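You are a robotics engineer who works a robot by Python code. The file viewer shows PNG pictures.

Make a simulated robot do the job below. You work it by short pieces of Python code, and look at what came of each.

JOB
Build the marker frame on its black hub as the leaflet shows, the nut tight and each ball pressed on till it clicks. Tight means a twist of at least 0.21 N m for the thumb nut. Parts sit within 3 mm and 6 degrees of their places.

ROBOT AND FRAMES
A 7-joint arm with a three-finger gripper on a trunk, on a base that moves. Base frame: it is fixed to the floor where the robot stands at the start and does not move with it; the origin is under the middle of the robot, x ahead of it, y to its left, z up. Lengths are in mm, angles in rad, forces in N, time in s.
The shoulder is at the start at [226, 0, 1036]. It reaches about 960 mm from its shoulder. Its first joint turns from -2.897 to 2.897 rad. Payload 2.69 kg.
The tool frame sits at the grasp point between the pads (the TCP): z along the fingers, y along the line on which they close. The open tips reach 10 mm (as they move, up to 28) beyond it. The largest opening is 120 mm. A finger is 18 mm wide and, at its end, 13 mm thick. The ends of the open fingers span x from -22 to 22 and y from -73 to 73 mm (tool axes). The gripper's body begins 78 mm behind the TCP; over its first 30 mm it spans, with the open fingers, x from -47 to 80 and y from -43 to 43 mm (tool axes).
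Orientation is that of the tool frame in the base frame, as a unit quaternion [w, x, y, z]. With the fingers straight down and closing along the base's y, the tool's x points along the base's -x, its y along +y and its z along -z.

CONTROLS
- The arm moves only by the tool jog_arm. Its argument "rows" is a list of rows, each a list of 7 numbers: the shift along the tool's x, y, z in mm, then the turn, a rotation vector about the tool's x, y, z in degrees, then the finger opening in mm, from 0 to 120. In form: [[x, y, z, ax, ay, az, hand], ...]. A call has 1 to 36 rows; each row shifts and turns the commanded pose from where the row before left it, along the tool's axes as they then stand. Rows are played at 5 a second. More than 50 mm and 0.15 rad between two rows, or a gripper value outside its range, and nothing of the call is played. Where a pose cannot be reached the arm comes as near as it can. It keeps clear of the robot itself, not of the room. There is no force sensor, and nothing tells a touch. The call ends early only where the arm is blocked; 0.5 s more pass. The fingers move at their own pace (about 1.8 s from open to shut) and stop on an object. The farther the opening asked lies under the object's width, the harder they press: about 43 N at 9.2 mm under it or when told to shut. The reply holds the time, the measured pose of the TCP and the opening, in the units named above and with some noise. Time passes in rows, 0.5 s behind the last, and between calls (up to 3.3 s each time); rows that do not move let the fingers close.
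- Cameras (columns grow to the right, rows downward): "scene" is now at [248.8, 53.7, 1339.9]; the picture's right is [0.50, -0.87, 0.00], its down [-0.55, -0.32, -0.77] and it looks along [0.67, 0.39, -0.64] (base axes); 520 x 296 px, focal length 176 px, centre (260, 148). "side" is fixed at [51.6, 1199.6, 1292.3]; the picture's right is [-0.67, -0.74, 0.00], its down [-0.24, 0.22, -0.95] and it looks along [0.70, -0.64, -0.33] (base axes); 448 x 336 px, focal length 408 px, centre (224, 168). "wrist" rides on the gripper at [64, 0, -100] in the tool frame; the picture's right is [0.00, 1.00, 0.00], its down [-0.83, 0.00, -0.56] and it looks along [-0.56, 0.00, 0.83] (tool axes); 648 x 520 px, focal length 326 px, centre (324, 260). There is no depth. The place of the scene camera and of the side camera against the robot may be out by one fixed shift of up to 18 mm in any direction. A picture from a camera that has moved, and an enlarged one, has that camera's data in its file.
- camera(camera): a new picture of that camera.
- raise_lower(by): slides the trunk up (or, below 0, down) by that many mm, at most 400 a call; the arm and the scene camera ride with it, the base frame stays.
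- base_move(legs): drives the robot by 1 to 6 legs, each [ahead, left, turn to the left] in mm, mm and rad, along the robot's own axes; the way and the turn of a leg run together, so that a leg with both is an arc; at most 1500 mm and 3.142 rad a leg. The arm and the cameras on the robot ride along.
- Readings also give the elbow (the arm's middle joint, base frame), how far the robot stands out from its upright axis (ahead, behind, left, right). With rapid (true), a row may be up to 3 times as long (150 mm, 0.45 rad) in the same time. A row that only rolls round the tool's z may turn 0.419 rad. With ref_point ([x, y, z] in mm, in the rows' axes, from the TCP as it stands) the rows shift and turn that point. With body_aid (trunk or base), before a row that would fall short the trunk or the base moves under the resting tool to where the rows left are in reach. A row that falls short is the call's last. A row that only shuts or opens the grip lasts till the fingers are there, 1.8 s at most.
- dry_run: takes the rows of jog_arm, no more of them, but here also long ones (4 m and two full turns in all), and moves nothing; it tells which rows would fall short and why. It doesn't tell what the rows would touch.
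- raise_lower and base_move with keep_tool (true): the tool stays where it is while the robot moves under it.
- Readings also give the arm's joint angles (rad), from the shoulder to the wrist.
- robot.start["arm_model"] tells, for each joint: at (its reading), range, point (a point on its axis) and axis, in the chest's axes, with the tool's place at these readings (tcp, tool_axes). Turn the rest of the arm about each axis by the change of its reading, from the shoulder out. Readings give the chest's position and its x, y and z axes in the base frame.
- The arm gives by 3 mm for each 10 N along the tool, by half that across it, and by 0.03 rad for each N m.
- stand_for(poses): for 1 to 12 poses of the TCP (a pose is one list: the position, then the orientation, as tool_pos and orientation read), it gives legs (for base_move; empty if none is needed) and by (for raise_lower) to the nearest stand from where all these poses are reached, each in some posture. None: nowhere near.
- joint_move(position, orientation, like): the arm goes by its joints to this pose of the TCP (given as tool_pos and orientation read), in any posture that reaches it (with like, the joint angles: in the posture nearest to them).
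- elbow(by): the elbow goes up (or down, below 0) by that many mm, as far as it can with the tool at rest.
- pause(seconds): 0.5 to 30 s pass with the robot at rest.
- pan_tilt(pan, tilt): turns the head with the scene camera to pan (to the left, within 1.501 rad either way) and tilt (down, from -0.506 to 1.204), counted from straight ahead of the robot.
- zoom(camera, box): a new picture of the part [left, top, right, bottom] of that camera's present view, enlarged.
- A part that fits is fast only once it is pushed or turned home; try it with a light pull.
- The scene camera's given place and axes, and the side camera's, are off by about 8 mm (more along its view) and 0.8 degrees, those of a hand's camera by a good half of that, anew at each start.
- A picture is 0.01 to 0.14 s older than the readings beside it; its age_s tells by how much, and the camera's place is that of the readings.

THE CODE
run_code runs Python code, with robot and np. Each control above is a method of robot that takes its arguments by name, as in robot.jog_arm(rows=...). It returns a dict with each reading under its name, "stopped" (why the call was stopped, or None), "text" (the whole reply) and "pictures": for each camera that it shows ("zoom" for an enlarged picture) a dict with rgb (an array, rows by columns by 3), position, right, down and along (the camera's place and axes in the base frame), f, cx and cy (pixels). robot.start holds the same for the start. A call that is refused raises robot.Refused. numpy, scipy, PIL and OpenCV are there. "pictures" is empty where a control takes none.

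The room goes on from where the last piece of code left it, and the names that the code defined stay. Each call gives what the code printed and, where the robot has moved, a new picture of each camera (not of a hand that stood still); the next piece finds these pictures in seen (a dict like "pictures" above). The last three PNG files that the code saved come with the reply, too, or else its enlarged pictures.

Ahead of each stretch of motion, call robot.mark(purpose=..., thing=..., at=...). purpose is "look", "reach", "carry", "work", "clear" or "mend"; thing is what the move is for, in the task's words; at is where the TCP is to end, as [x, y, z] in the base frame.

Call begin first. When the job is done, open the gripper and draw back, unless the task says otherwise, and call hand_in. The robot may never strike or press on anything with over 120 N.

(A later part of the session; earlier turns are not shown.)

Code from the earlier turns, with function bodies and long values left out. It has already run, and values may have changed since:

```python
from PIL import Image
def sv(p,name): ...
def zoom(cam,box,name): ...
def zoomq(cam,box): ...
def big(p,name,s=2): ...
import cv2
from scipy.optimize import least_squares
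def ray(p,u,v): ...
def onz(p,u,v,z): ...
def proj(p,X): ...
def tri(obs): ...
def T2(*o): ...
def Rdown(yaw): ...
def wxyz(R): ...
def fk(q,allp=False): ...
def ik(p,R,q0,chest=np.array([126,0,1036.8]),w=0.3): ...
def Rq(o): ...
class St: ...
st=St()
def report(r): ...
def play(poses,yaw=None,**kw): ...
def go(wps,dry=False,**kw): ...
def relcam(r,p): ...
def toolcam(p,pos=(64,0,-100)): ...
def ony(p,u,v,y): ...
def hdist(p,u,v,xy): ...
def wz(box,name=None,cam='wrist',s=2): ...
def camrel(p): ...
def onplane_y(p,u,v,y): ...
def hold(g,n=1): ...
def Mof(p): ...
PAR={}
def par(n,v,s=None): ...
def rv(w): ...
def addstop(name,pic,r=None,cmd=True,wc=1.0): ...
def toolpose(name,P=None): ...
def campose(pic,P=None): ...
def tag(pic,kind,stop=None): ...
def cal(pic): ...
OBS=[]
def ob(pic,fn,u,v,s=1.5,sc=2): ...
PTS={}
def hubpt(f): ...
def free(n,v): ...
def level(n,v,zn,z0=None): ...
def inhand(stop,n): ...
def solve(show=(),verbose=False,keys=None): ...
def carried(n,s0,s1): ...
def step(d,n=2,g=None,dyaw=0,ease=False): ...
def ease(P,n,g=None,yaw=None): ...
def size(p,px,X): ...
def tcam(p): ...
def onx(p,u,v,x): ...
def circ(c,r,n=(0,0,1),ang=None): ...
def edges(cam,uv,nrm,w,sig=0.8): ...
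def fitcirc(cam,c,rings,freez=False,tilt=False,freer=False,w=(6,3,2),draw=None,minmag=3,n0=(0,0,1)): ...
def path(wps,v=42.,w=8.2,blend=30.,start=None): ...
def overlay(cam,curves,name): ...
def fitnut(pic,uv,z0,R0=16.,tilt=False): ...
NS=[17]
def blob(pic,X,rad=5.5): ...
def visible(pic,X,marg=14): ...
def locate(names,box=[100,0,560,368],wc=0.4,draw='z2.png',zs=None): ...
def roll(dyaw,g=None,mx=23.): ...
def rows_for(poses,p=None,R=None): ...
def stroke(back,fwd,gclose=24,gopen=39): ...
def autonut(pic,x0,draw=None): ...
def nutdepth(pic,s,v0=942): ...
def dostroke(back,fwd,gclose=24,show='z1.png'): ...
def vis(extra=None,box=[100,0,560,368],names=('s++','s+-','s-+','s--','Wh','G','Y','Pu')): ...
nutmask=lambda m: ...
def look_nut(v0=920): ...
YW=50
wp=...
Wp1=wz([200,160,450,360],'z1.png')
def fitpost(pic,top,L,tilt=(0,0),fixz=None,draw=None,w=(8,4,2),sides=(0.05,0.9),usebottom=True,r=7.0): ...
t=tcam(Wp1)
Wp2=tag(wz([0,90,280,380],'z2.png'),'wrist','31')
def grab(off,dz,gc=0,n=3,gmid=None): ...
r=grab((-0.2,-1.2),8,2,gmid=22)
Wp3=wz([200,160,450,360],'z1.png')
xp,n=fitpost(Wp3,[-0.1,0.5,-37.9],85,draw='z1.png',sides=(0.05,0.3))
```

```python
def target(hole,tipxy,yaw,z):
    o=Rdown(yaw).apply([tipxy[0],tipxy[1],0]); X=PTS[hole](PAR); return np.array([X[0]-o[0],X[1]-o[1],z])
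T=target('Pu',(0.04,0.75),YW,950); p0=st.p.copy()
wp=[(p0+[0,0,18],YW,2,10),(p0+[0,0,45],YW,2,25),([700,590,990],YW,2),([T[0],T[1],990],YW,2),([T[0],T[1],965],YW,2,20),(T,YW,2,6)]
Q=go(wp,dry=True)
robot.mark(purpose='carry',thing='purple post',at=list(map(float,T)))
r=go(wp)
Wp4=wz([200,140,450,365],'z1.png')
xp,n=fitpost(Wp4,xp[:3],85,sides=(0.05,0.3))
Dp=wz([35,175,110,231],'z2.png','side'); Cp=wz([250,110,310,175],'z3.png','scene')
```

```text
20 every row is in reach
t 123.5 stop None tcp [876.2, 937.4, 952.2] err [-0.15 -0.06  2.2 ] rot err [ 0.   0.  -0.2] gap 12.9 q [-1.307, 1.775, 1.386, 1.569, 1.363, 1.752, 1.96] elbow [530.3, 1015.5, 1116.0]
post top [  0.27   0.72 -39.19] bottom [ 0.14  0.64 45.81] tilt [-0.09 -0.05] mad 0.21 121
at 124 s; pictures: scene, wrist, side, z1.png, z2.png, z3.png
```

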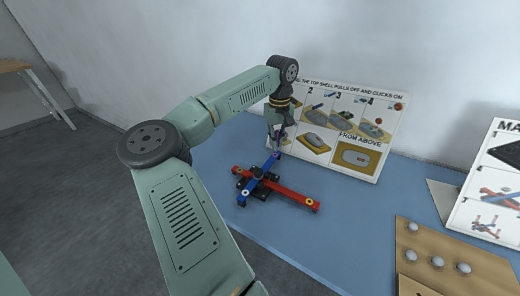

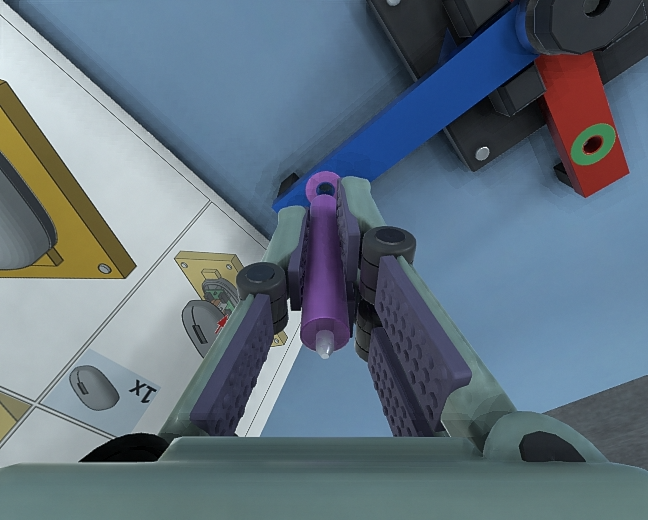

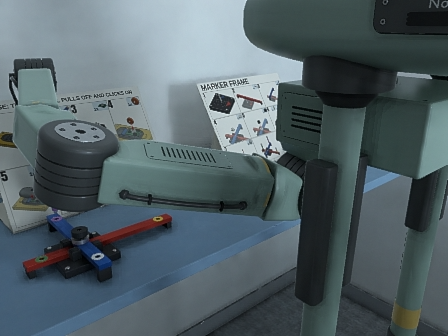

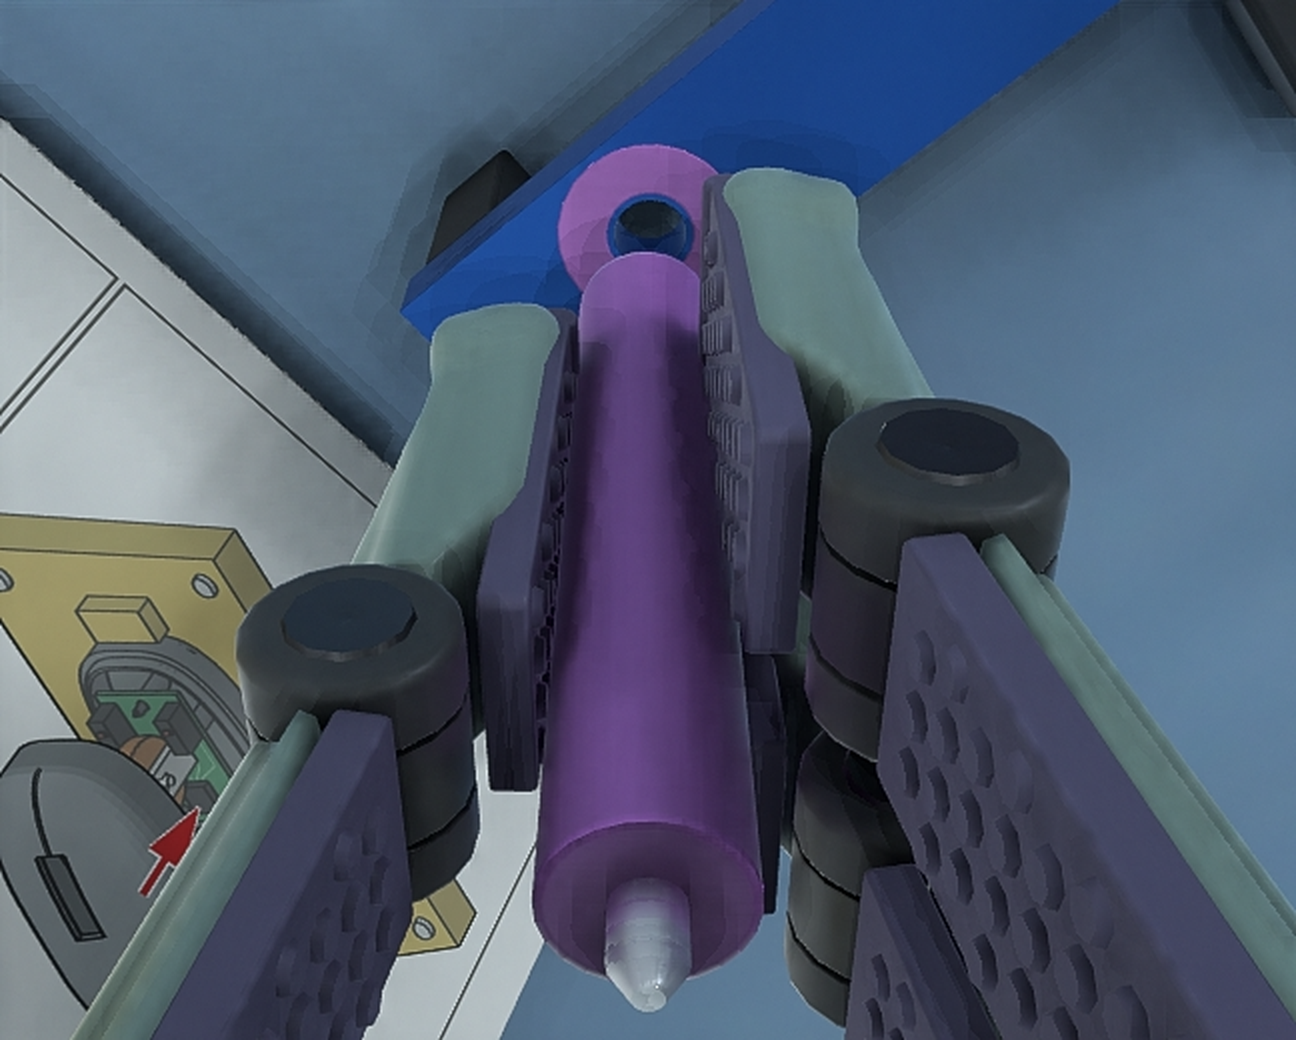

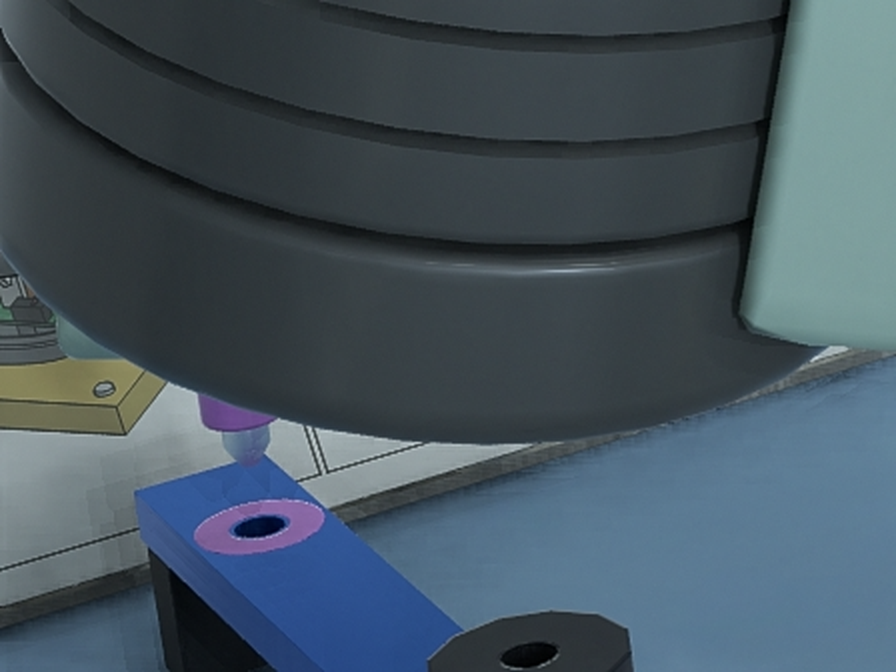

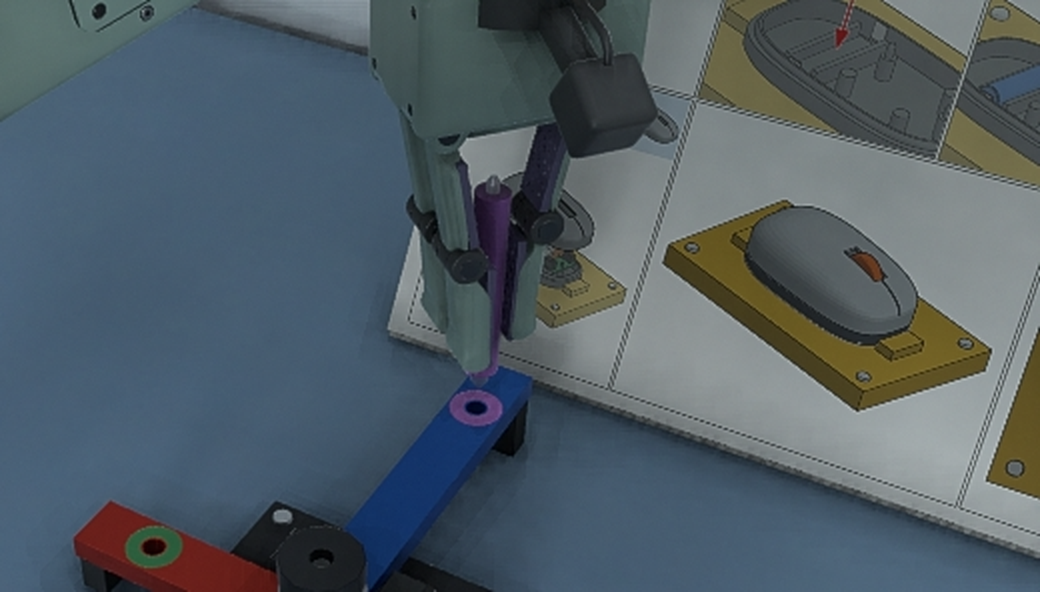

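```python
def ringfit(hole,z,x0=(0,.7),draw='z1.png',box=[269,150,377,237],angs=np.r_[-110:35:3]):
    w=zoomq('wrist',box); x=fitcirc(tcam(w),[x0[0],x0[1],z],[(11.0,0,angs)],freer=False,w=(25,8,3,2),draw=None)
    xi=fitcirc(tcam(w),x[:3],[(5.25,0,np.r_[-100:100:5])],freer=True,w=(4,2))
    x=fitcirc(tcam(w),x[:3],[(11.0,0,angs),(5.25*xi[5],0,np.r_[-100:100:5])],w=(2,),draw=draw)
    return w,x
def locate2(hole,names,wc=0.3,**kw):
    p,R,pic=locate(names,box=[0,0,648,520],wc=wc,draw=None); nm=str(NS[0])
    z=(R.T@(PTS[hole](PAR)-p))[2]
    w,x=ringfit(hole,z,**kw); tag(w,'wrist',nm); uv=proj(tcam(w),x[:3]); ob(w,hole,2*uv[0],2*uv[1],3)
    keep=list(OBS); OBS[:]=[o for o in OBS if o[0]['stop']==nm and o[0]['kind']=='wrist']; solve(keys=['stop_'+nm]); OBS[:]=keep
    p,R=toolpose(nm); h=R.T@(PTS[hole](PAR)-p); hh=onz(tcam(w),*uv,h[2]); print('vs cmd',p-st.p,'hole in tool',hh,'model',h); return hh,p,R
hh,p,R=locate2('Pu',['s++','G'])
c=cal(tag(Dp,'side')); pg=p+R@(xp[:3]+n*85); print('shoulder, peg tip predicted',2*proj(c,pg),2*proj(c,pg-[0,0,9]),'hole',2*proj(c,PTS['Pu'](PAR)))
```

```text
s++ [965.34 307.2 ] area 47 contrast 104
fit c [ 750.62 1013.7   874.59] tilt deg [0. 0.] scale 0.998 mad 0.09 n 90
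rms 0.3338128500755509 n 2
stop 32 tool [876.43 937.43 951.84] vs cmd [ 0.08 -0.03  1.84] [ 0.   -0.05 -0.06]
fit c [ 0.19  1.36 67.36] tilt deg [0. 0.] scale 1.000 mad 0.28 n 49
fit c [ 0.23  1.31 67.36] tilt deg [0. 0.] scale 0.983 mad 0.22 n 40
fit c [ 0.2   1.33 67.36] tilt deg [0. 0.] scale 1.000 mad 0.31 n 89
rms 0.22369291601223876 n 3
vs cmd [ 0.36 -0.35  2.24] hole in tool [ 0.04  1.33 67.76] model [ 0.03  1.28 67.76]
shoulder, peg tip predicted [244.88 414.7 ] [251.55 460.28] hole [259.16 526.91]
at 124 s; pictures: z1.png
```

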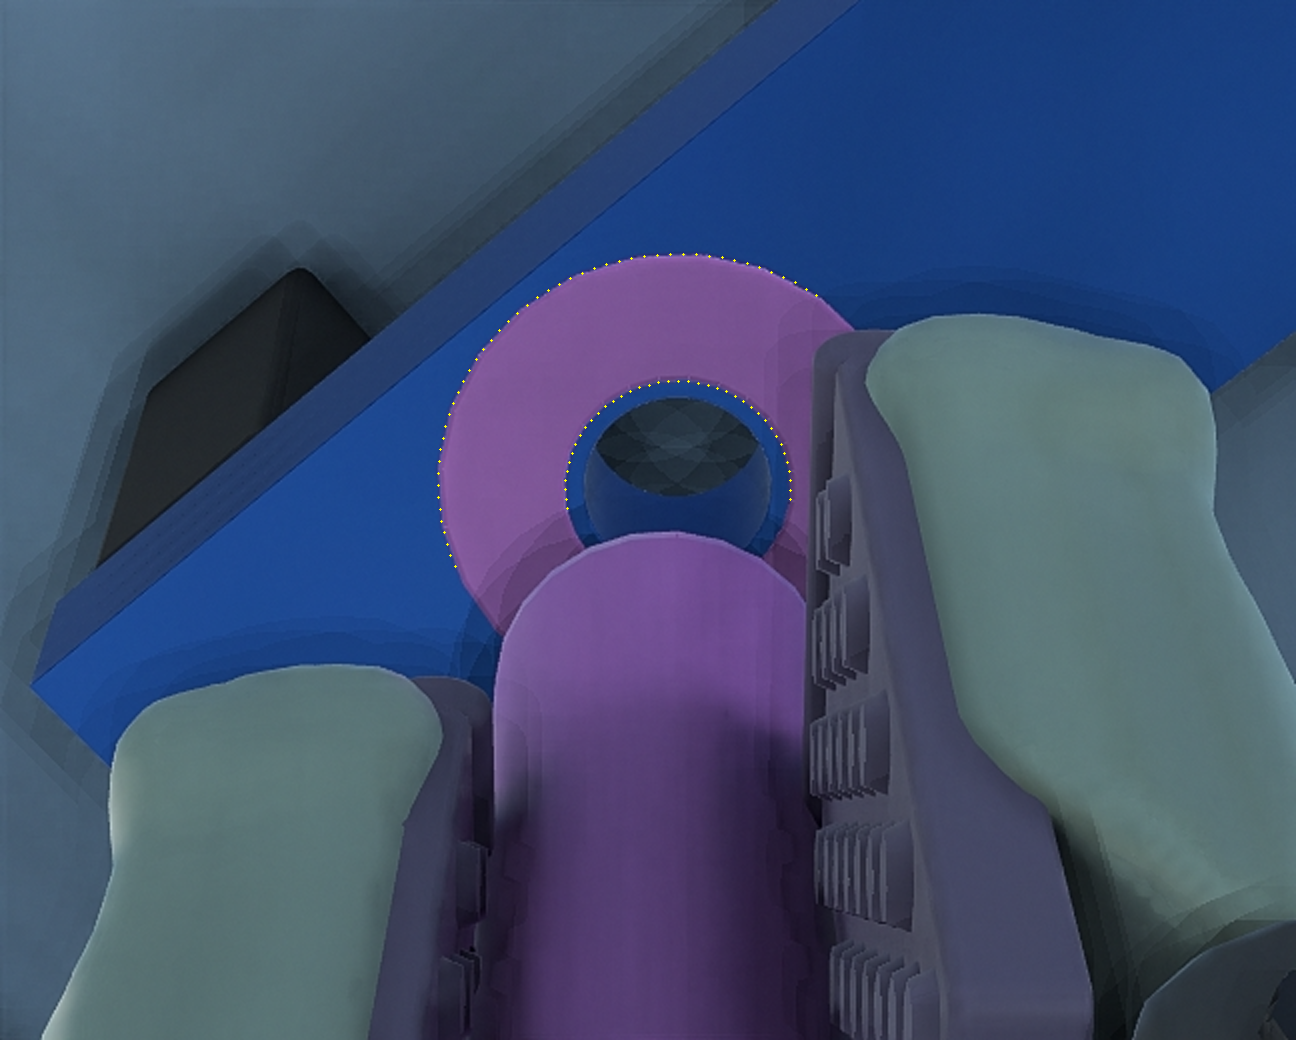

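```python
b=xp[:3]+n*85; d=R@np.r_[hh[:2]-b[:2],0]; gap=hh[2]-b[2]; p0=st.p+[d[0],d[1],0]; print(d,gap)
robot.mark(purpose='work',thing='purple post',at=list(map(float,p0+[0,0,-gap])))
r=play([(p0+[0,0,-dz],st.R,2) for dz in (2,6,10,13,16,19,gap,gap+2,gap+4)])
p,R,pic=locate(['s++','G'],box=[0,0,648,520],wc=0.02,draw=None)
Wp5=wz([200,140,450,365]); xp,n=fitpost(Wp5,xp[:3],85,sides=(0.05,0.3),draw='z1.png'); print('hole in tool',R.T@(PTS['Pu'](PAR)-p))
Dp=wz([35,175,110,231],'z2.png','side'); Cp=wz([255,135,305,170],'z3.png','scene')
```

```text
[-0.46  0.52 -0.  ] 21.956900983373906
t 125.5 stop None tcp [876.3, 937.4, 930.2] err [ 0.42 -0.58  6.16] rot err [ 0.05 -0.1  -0.2 ] gap 12.9 q [-1.316, 1.745, 1.412, 1.597, 1.389, 1.723, 1.953] elbow [527.8, 1016.3, 1103.7]
s++ [995.57 333.34] area 47 contrast 107
fit c [ 750.5  1014.55  874.59] tilt deg [0. 0.] scale 1.008 mad 0.10 n 79
rms 0.2013044776368819 n 2
stop 33 tool [875.58 937.09 930.55] vs cmd [-0.3  -0.89  6.5 ] [ 0.06 -0.09 -0.11]
post top [  0.26   0.73 -39.26] bottom [ 0.13  0.66 45.74] tilt [-0.09 -0.04] mad 0.22 121
hole in tool [-0.65  0.43 46.07]
at 126 s; pictures: scene, wrist, side, z1.png, z2.png, z3.png
```

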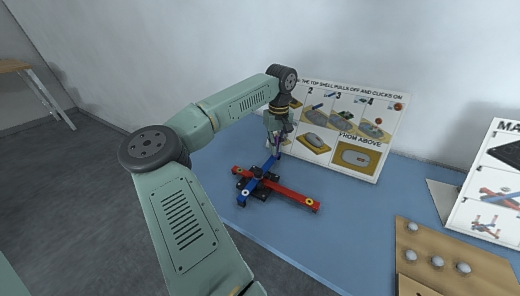

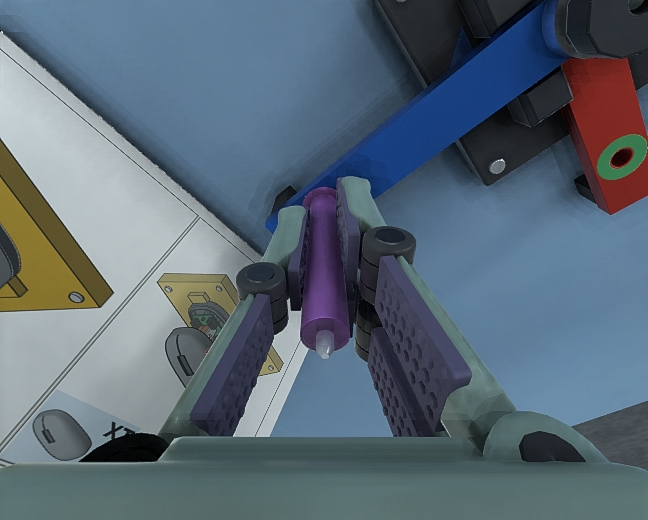

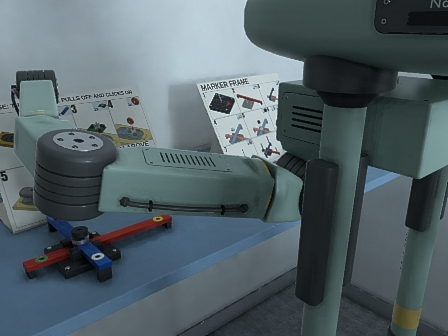

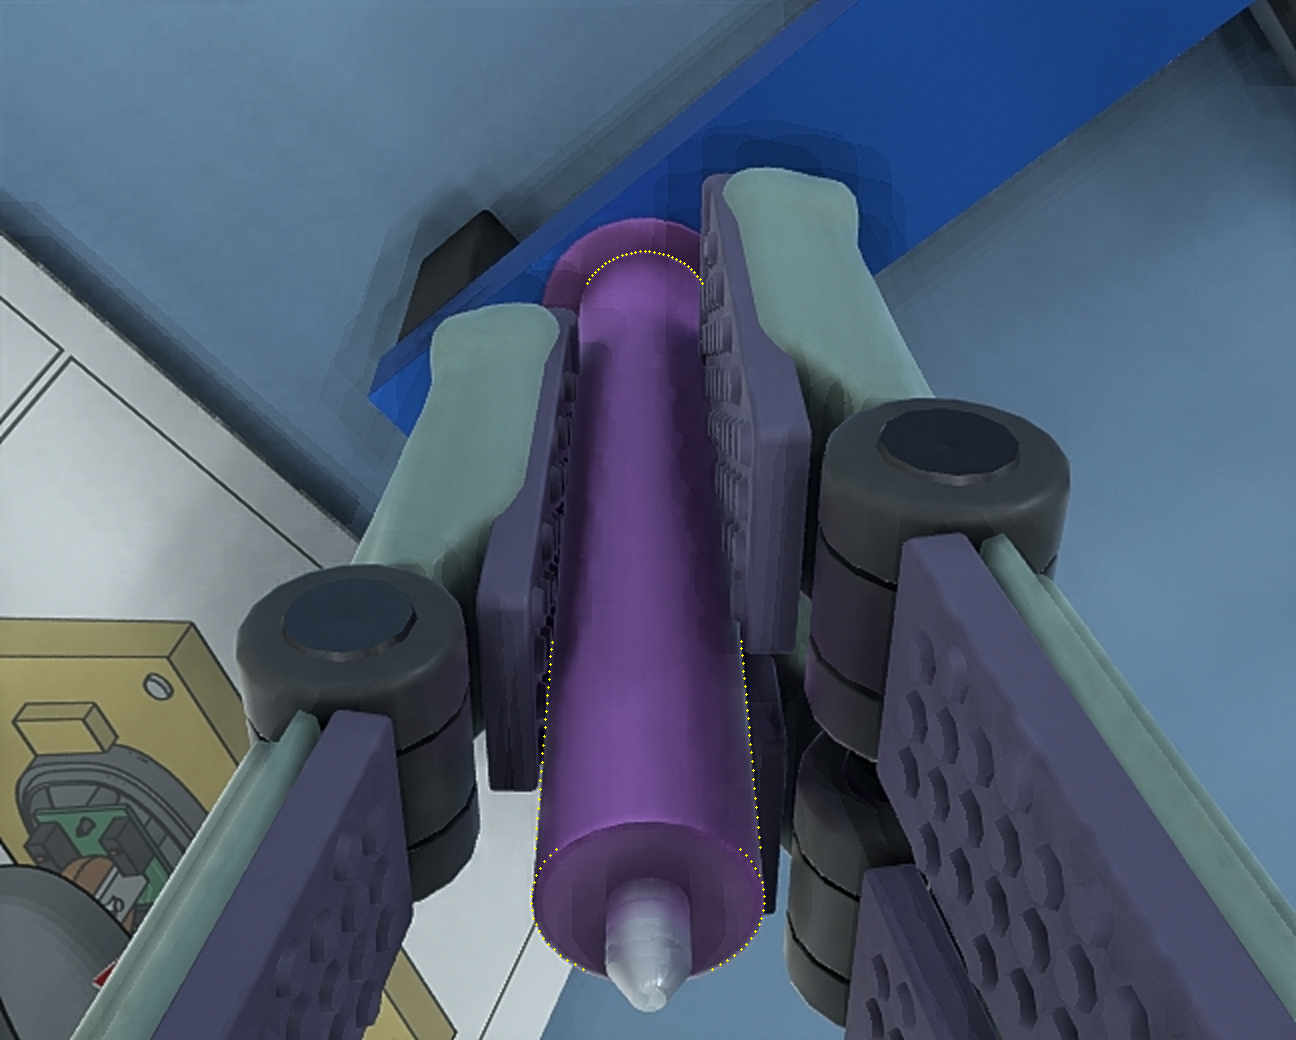

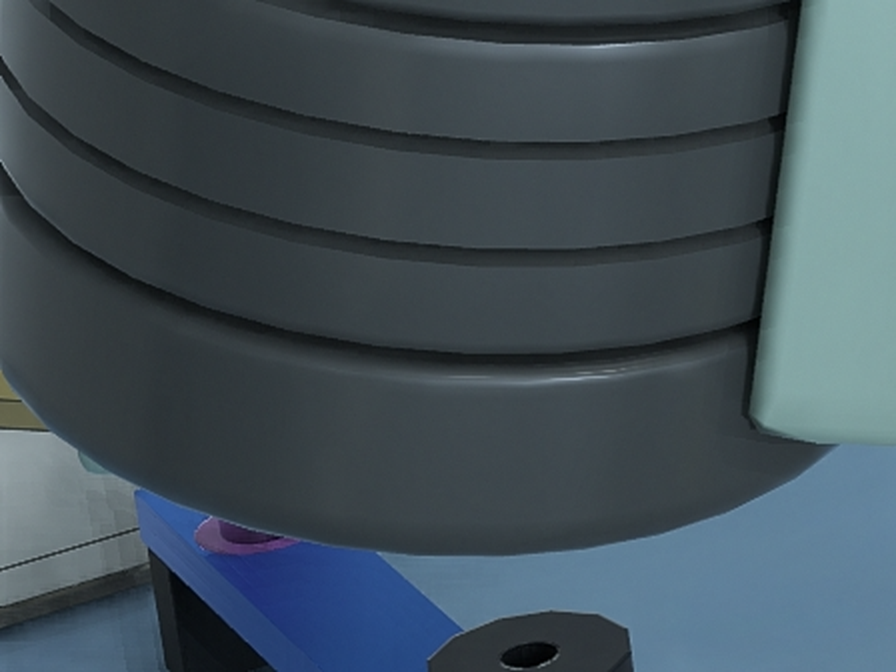

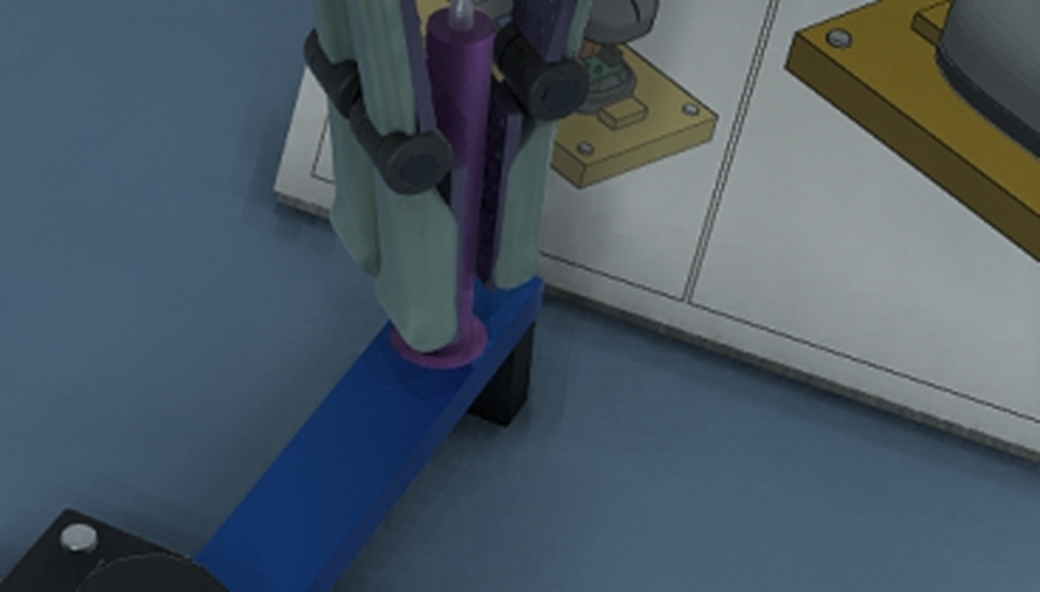

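```python
def ringz(x0,z0,draw=None,angs=np.r_[-85:30:3]):
    w=zoomq('wrist',[269,160,377,247]); x=fitcirc(tcam(w),[x0[0],x0[1],z0],[(11.0,0,angs)],w=(14,6,3,2),draw=draw)
    uv=proj(tcam(w),x[:3]+[11,0,0]); z=onx(tcam(w),*uv,x0[0]+11)[2]; print('ring z if on the post axis %.2f'%z); return z
ringz((0.13,0.66),45.8)
p0=st.p.copy()
r=play([(p0+[0,0,dz],st.R,2) for dz in (-2,-4,-4,0,4,6.2,6.2)])
ringz((0.13,0.66),45.8,draw='z1.png')
p,R,pic=locate(['s++','G'],box=[0,0,648,520],wc=0.02,draw=None)
Wp5=wz([200,140,450,365]); xp,n=fitpost(Wp5,xp[:3],85,sides=(0.05,0.3))
```

```text
fit c [-0.39  0.57 45.8 ] tilt deg [0. 0.] scale 1.000 mad 0.26 n 38
ring z if on the post axis 44.46
t 127.0 stop None tcp [876.2, 937.2, 930.4] err [ 0.32 -0.78  0.16] rot err [ 0.05 -0.1  -0.2 ] gap 12.9 q [-1.319, 1.749, 1.41, 1.6, 1.388, 1.721, 1.951] elbow [525.4, 1015.8, 1104.5]
fit c [-0.51  0.63 45.8 ] tilt deg [0. 0.] scale 1.000 mad 0.31 n 38
ring z if on the post axis 44.13
s++ [995.66 333.92] area 47 contrast 92
fit c [ 750.46 1014.71  874.59] tilt deg [0. 0.] scale 1.006 mad 0.11 n 79
rms 0.2024970182821323 n 2
stop 34 tool [875.51 936.85 930.76] vs cmd [-0.37 -1.13  0.51] [ 0.06 -0.14 -0.09]
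post top [  0.24   0.74 -39.23] bottom [ 0.15  0.65 45.77] tilt [-0.06 -0.07] mad 0.20 120
at 127 s; pictures: scene, wrist, side, z1.png
```

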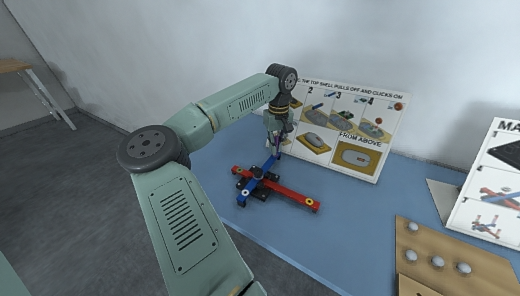

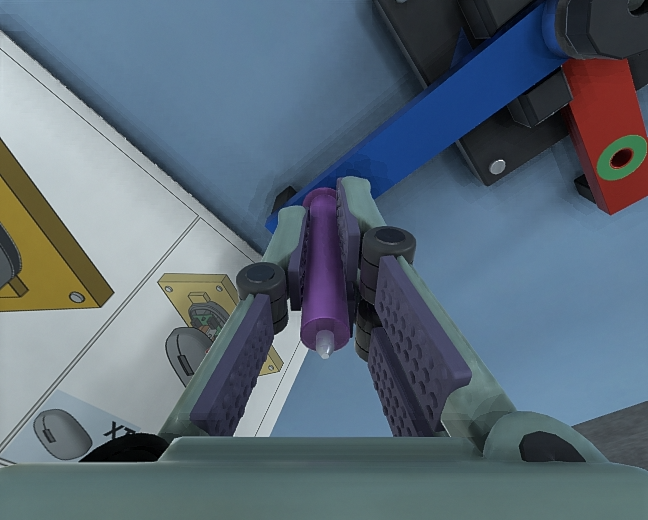

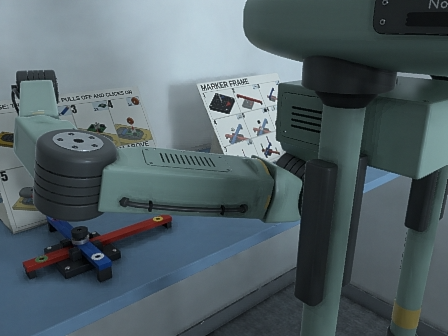

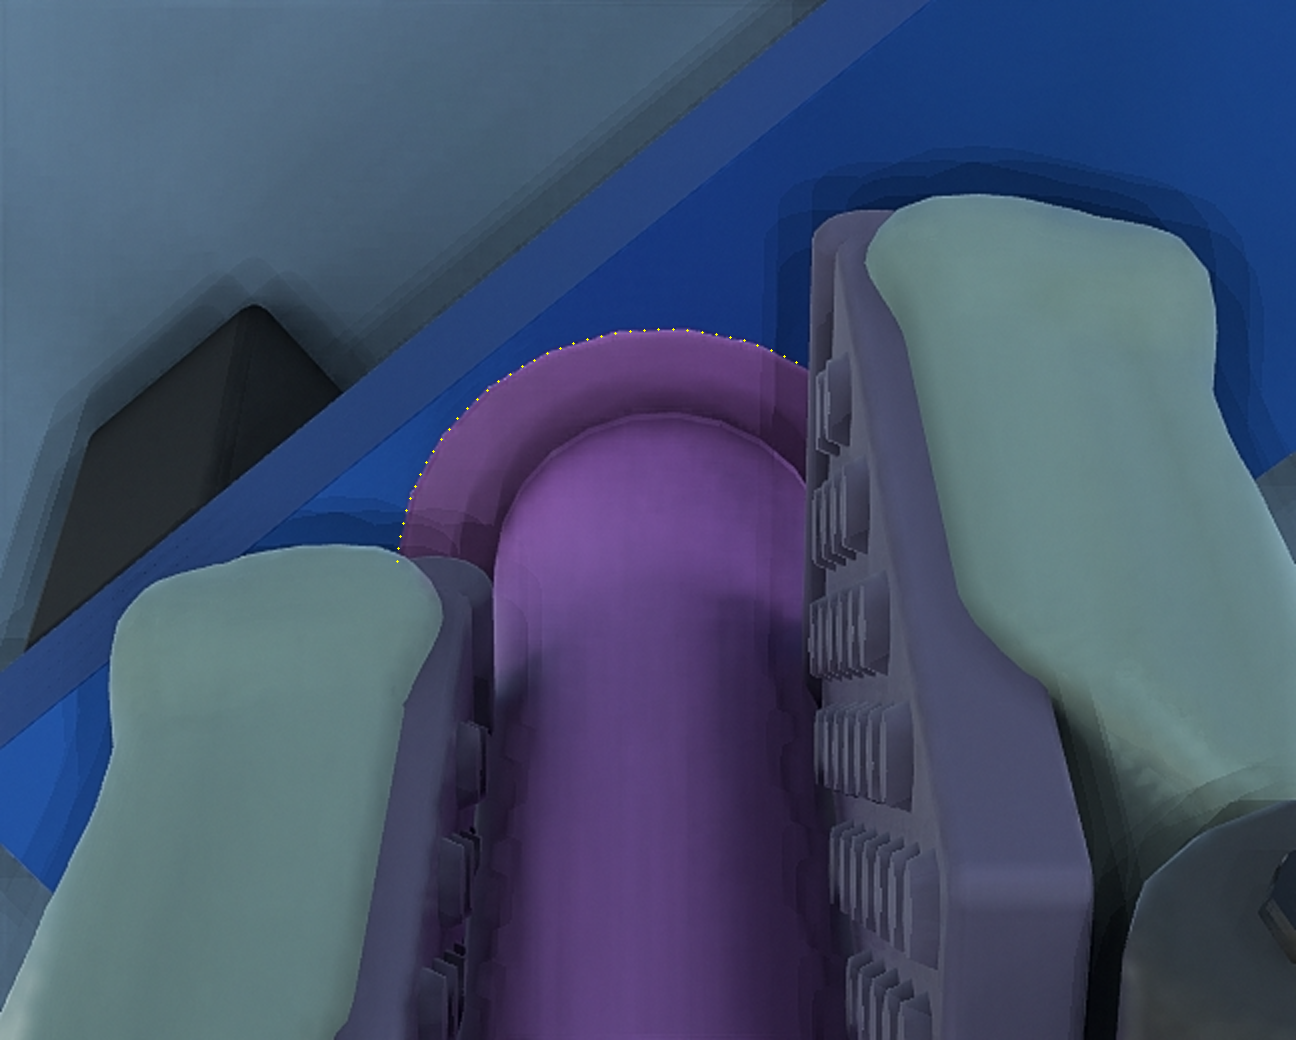

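```python
r=step([0,0,2],2)
ringz((0.13,0.66),45.8)
p,R,pic=locate(['s++','G'],box=[0,0,648,520],wc=0.02,draw=None)
Wp5=wz([200,140,450,365]); xp,n=fitpost(Wp5,xp[:3],85,sides=(0.05,0.3),draw='z1.png')
```

```text
t 127.7 stop None tcp [876.4, 936.6, 933.2] err [ 0.52 -1.38  0.96] rot err [ 0.   0.  -0.2] gap 12.9 q [-1.316, 1.751, 1.408, 1.595, 1.384, 1.726, 1.953] elbow [528.0, 1017.7, 1108.1]
fit c [ 0.53  0.74 45.8 ] tilt deg [0. 0.] scale 1.000 mad 0.51 n 39
ring z if on the post axis 46.85
s++ [990.81 330.46] area 47 contrast 93
fit c [ 750.84 1014.06  874.59] tilt deg [0. 0.] scale 1.001 mad 0.12 n 90
rms 0.1968635531166353 n 2
stop 35 tool [875.53 937.45 932.73] vs cmd [-0.35 -0.54  0.48] [-0.    0.02 -0.06]
post top [  0.12   0.76 -39.16] bottom [ 0.09  0.68 45.84] tilt [-0.02 -0.06] mad 0.17 119
at 128 s; pictures: scene, wrist, side, z1.png
```

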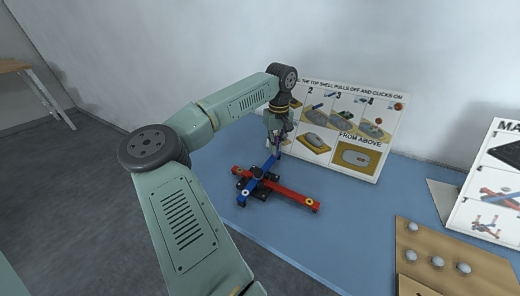

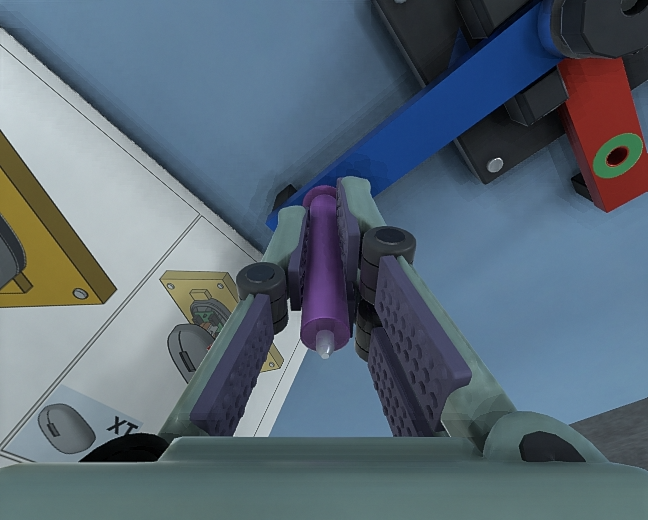

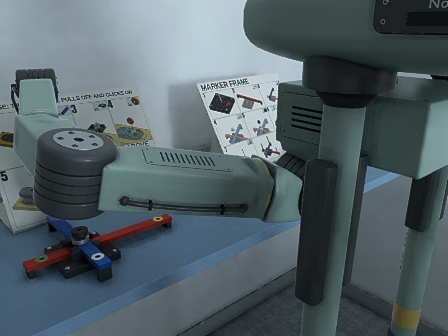

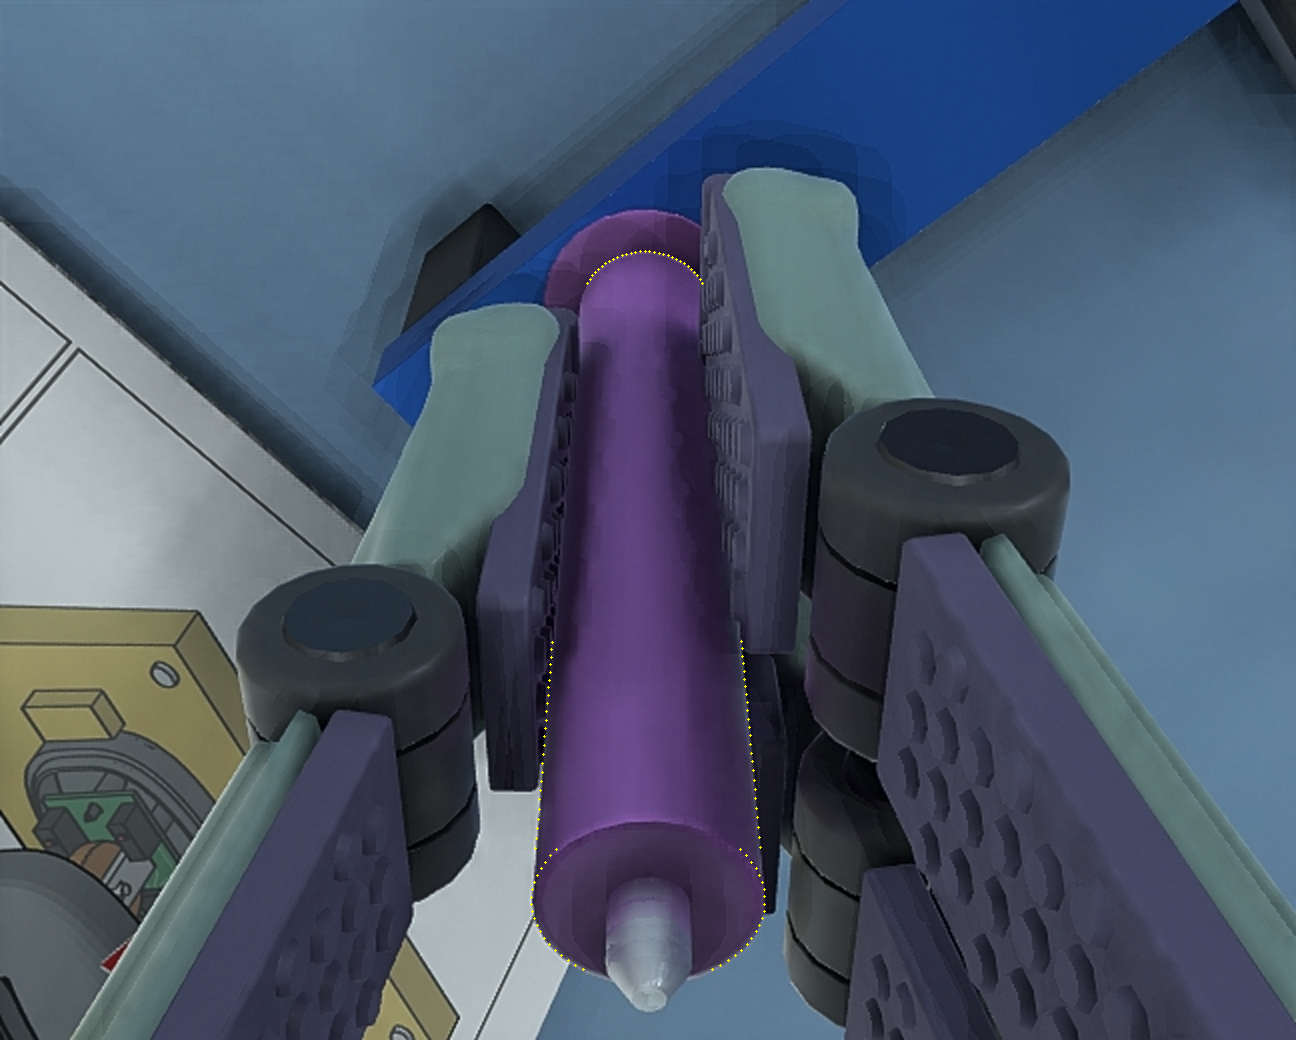

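```python
robot.mark(purpose='mend',thing='purple post',at=list(map(float,st.p+[0,0,9])))
p0=st.p.copy(); r=play([(p0+[0,0,dz],st.R,2) for dz in (3,6,8,9)])
hh,p,R=locate2('Pu',['s++','G'],wc=0.02,angs=np.r_[-95:35:3])
Wp5=wz([200,140,450,365]); xp,n=fitpost(Wp5,xp[:3],85,sides=(0.05,0.3)); Dp=wz([35,185,110,241],'z2.png','side')
```

```text
t 128.7 stop None tcp [877.3, 937.3, 942.4] err [ 1.42 -0.68  1.16] rot err [ 0.   0.  -0.2] gap 12.9 q [-1.312, 1.763, 1.396, 1.583, 1.372, 1.74, 1.957] elbow [528.6, 1014.8, 1112.8]
s++ [974.3  320.25] area 46 contrast 108
fit c [ 750.74 1014.6   874.59] tilt deg [0. 0.] scale 1.004 mad 0.09 n 90
rms 0.26305987948311615 n 2
stop 36 tool [875.4  937.07 943.28] vs cmd [-0.48 -0.91  2.04] [-0.05 -0.   -0.07]
fit c [-0.9   0.42 58.8 ] tilt deg [0. 0.] scale 1.000 mad 0.31 n 44
fit c [-0.89  0.4  58.8 ] tilt deg [0. 0.] scale 0.983 mad 0.18 n 38
fit c [-0.9   0.41 58.8 ] tilt deg [0. 0.] scale 1.000 mad 0.29 n 82
rms 0.20217942853309018 n 3
vs cmd [-0.43 -0.99  2.12] hole in tool [-0.93  0.41 58.89] model [-0.93  0.4  58.89]
post top [  0.14   0.78 -39.12] bottom [ 0.08  0.66 45.88] tilt [-0.04 -0.08] mad 0.18 120
at 129 s; pictures: scene, wrist, side, z1.png, z2.png
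```

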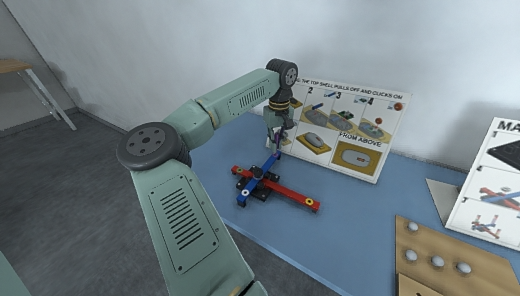

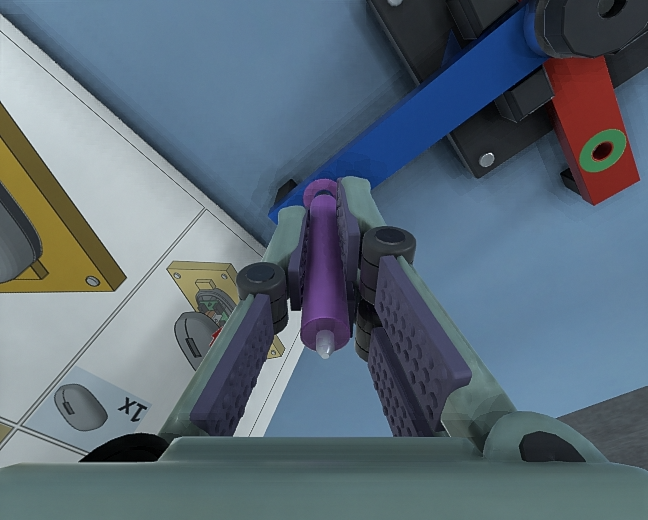

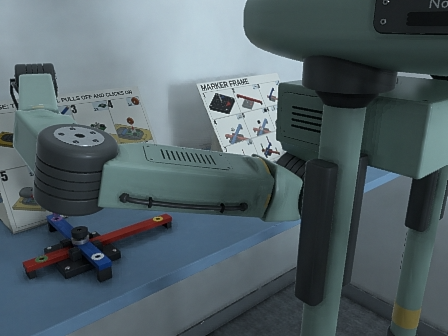

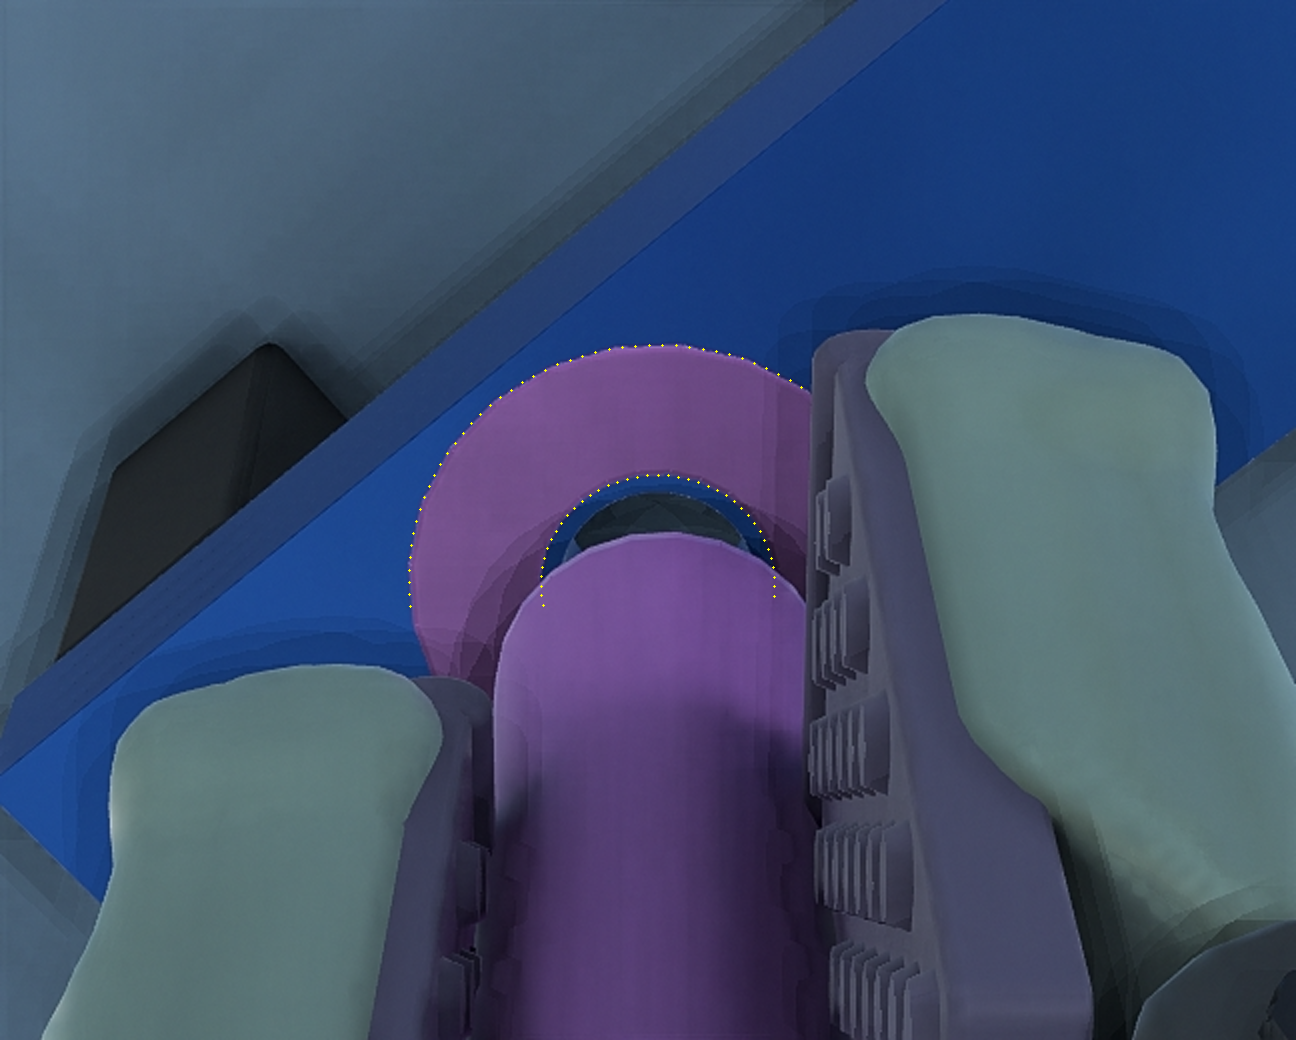

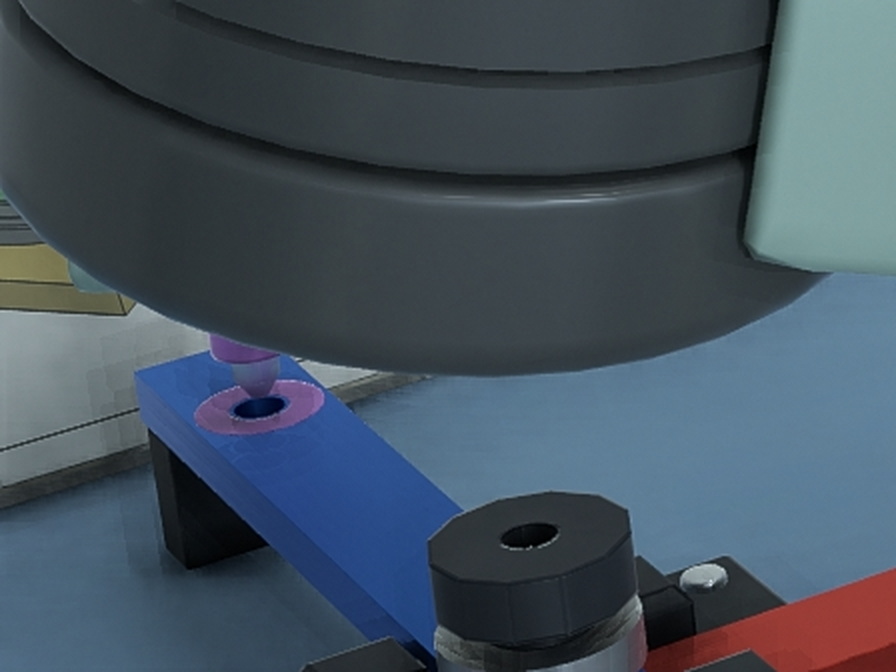

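```python
b=xp[:3]+n*85; d=R@np.r_[(hh[:2]-b[:2])*0.85,0]; gap=hh[2]-b[2]; p0=st.p+[d[0],d[1],0]; print(d,gap)
robot.mark(purpose='work',thing='purple post',at=list(map(float,p0+[0,0,-gap])))
r=play([(p0+[0,0,-dz],st.R,2) for dz in (1.5,4,7,10,gap,gap+3.5,gap+7,gap+7,gap+3,gap-0.9,gap-0.9)])
ringz((0.13,0.66),45.8,draw='z1.png')
p,R,pic=locate(['s++','G'],box=[0,0,648,520],wc=0.02,draw=None); print('hole in tool',R.T@(PTS['Pu'](PAR)-p))
Wp5=wz([200,140,450,365]); xp,n=fitpost(Wp5,xp[:3],85,sides=(0.05,0.3))
```

```text
[ 0.72  0.53 -0.  ] 13.00360148745159
t 131.2 stop None tcp [876.7, 937.8, 931.8] err [ 0.1  -0.71  2.66] rot err [-0.05  0.1  -0.2 ] gap 12.4 q [-1.314, 1.749, 1.412, 1.592, 1.386, 1.724, 1.955] elbow [527.0, 1015.6, 1105.2]
fit c [ 0.48  0.76 45.8 ] tilt deg [0. 0.] scale 1.000 mad 0.27 n 39
ring z if on the post axis 46.72
s++ [995.65 330.01] area 46 contrast 97
fit c [ 751.19 1013.29  874.59] tilt deg [0. 0.] scale 1.000 mad 0.13 n 81
rms 0.09158677533254972 n 2
stop 37 tool [876.3  937.42 931.23] vs cmd [-0.3  -1.08  2.09] [-0.07  0.1  -0.12]
hole in tool [-0.12  0.71 46.76]
post top [  0.25   0.79 -39.22] bottom [ 0.12  0.65 45.78] tilt [-0.09 -0.1 ] mad 0.19 121
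at 131 s; pictures: scene, wrist, side, z1.png
```

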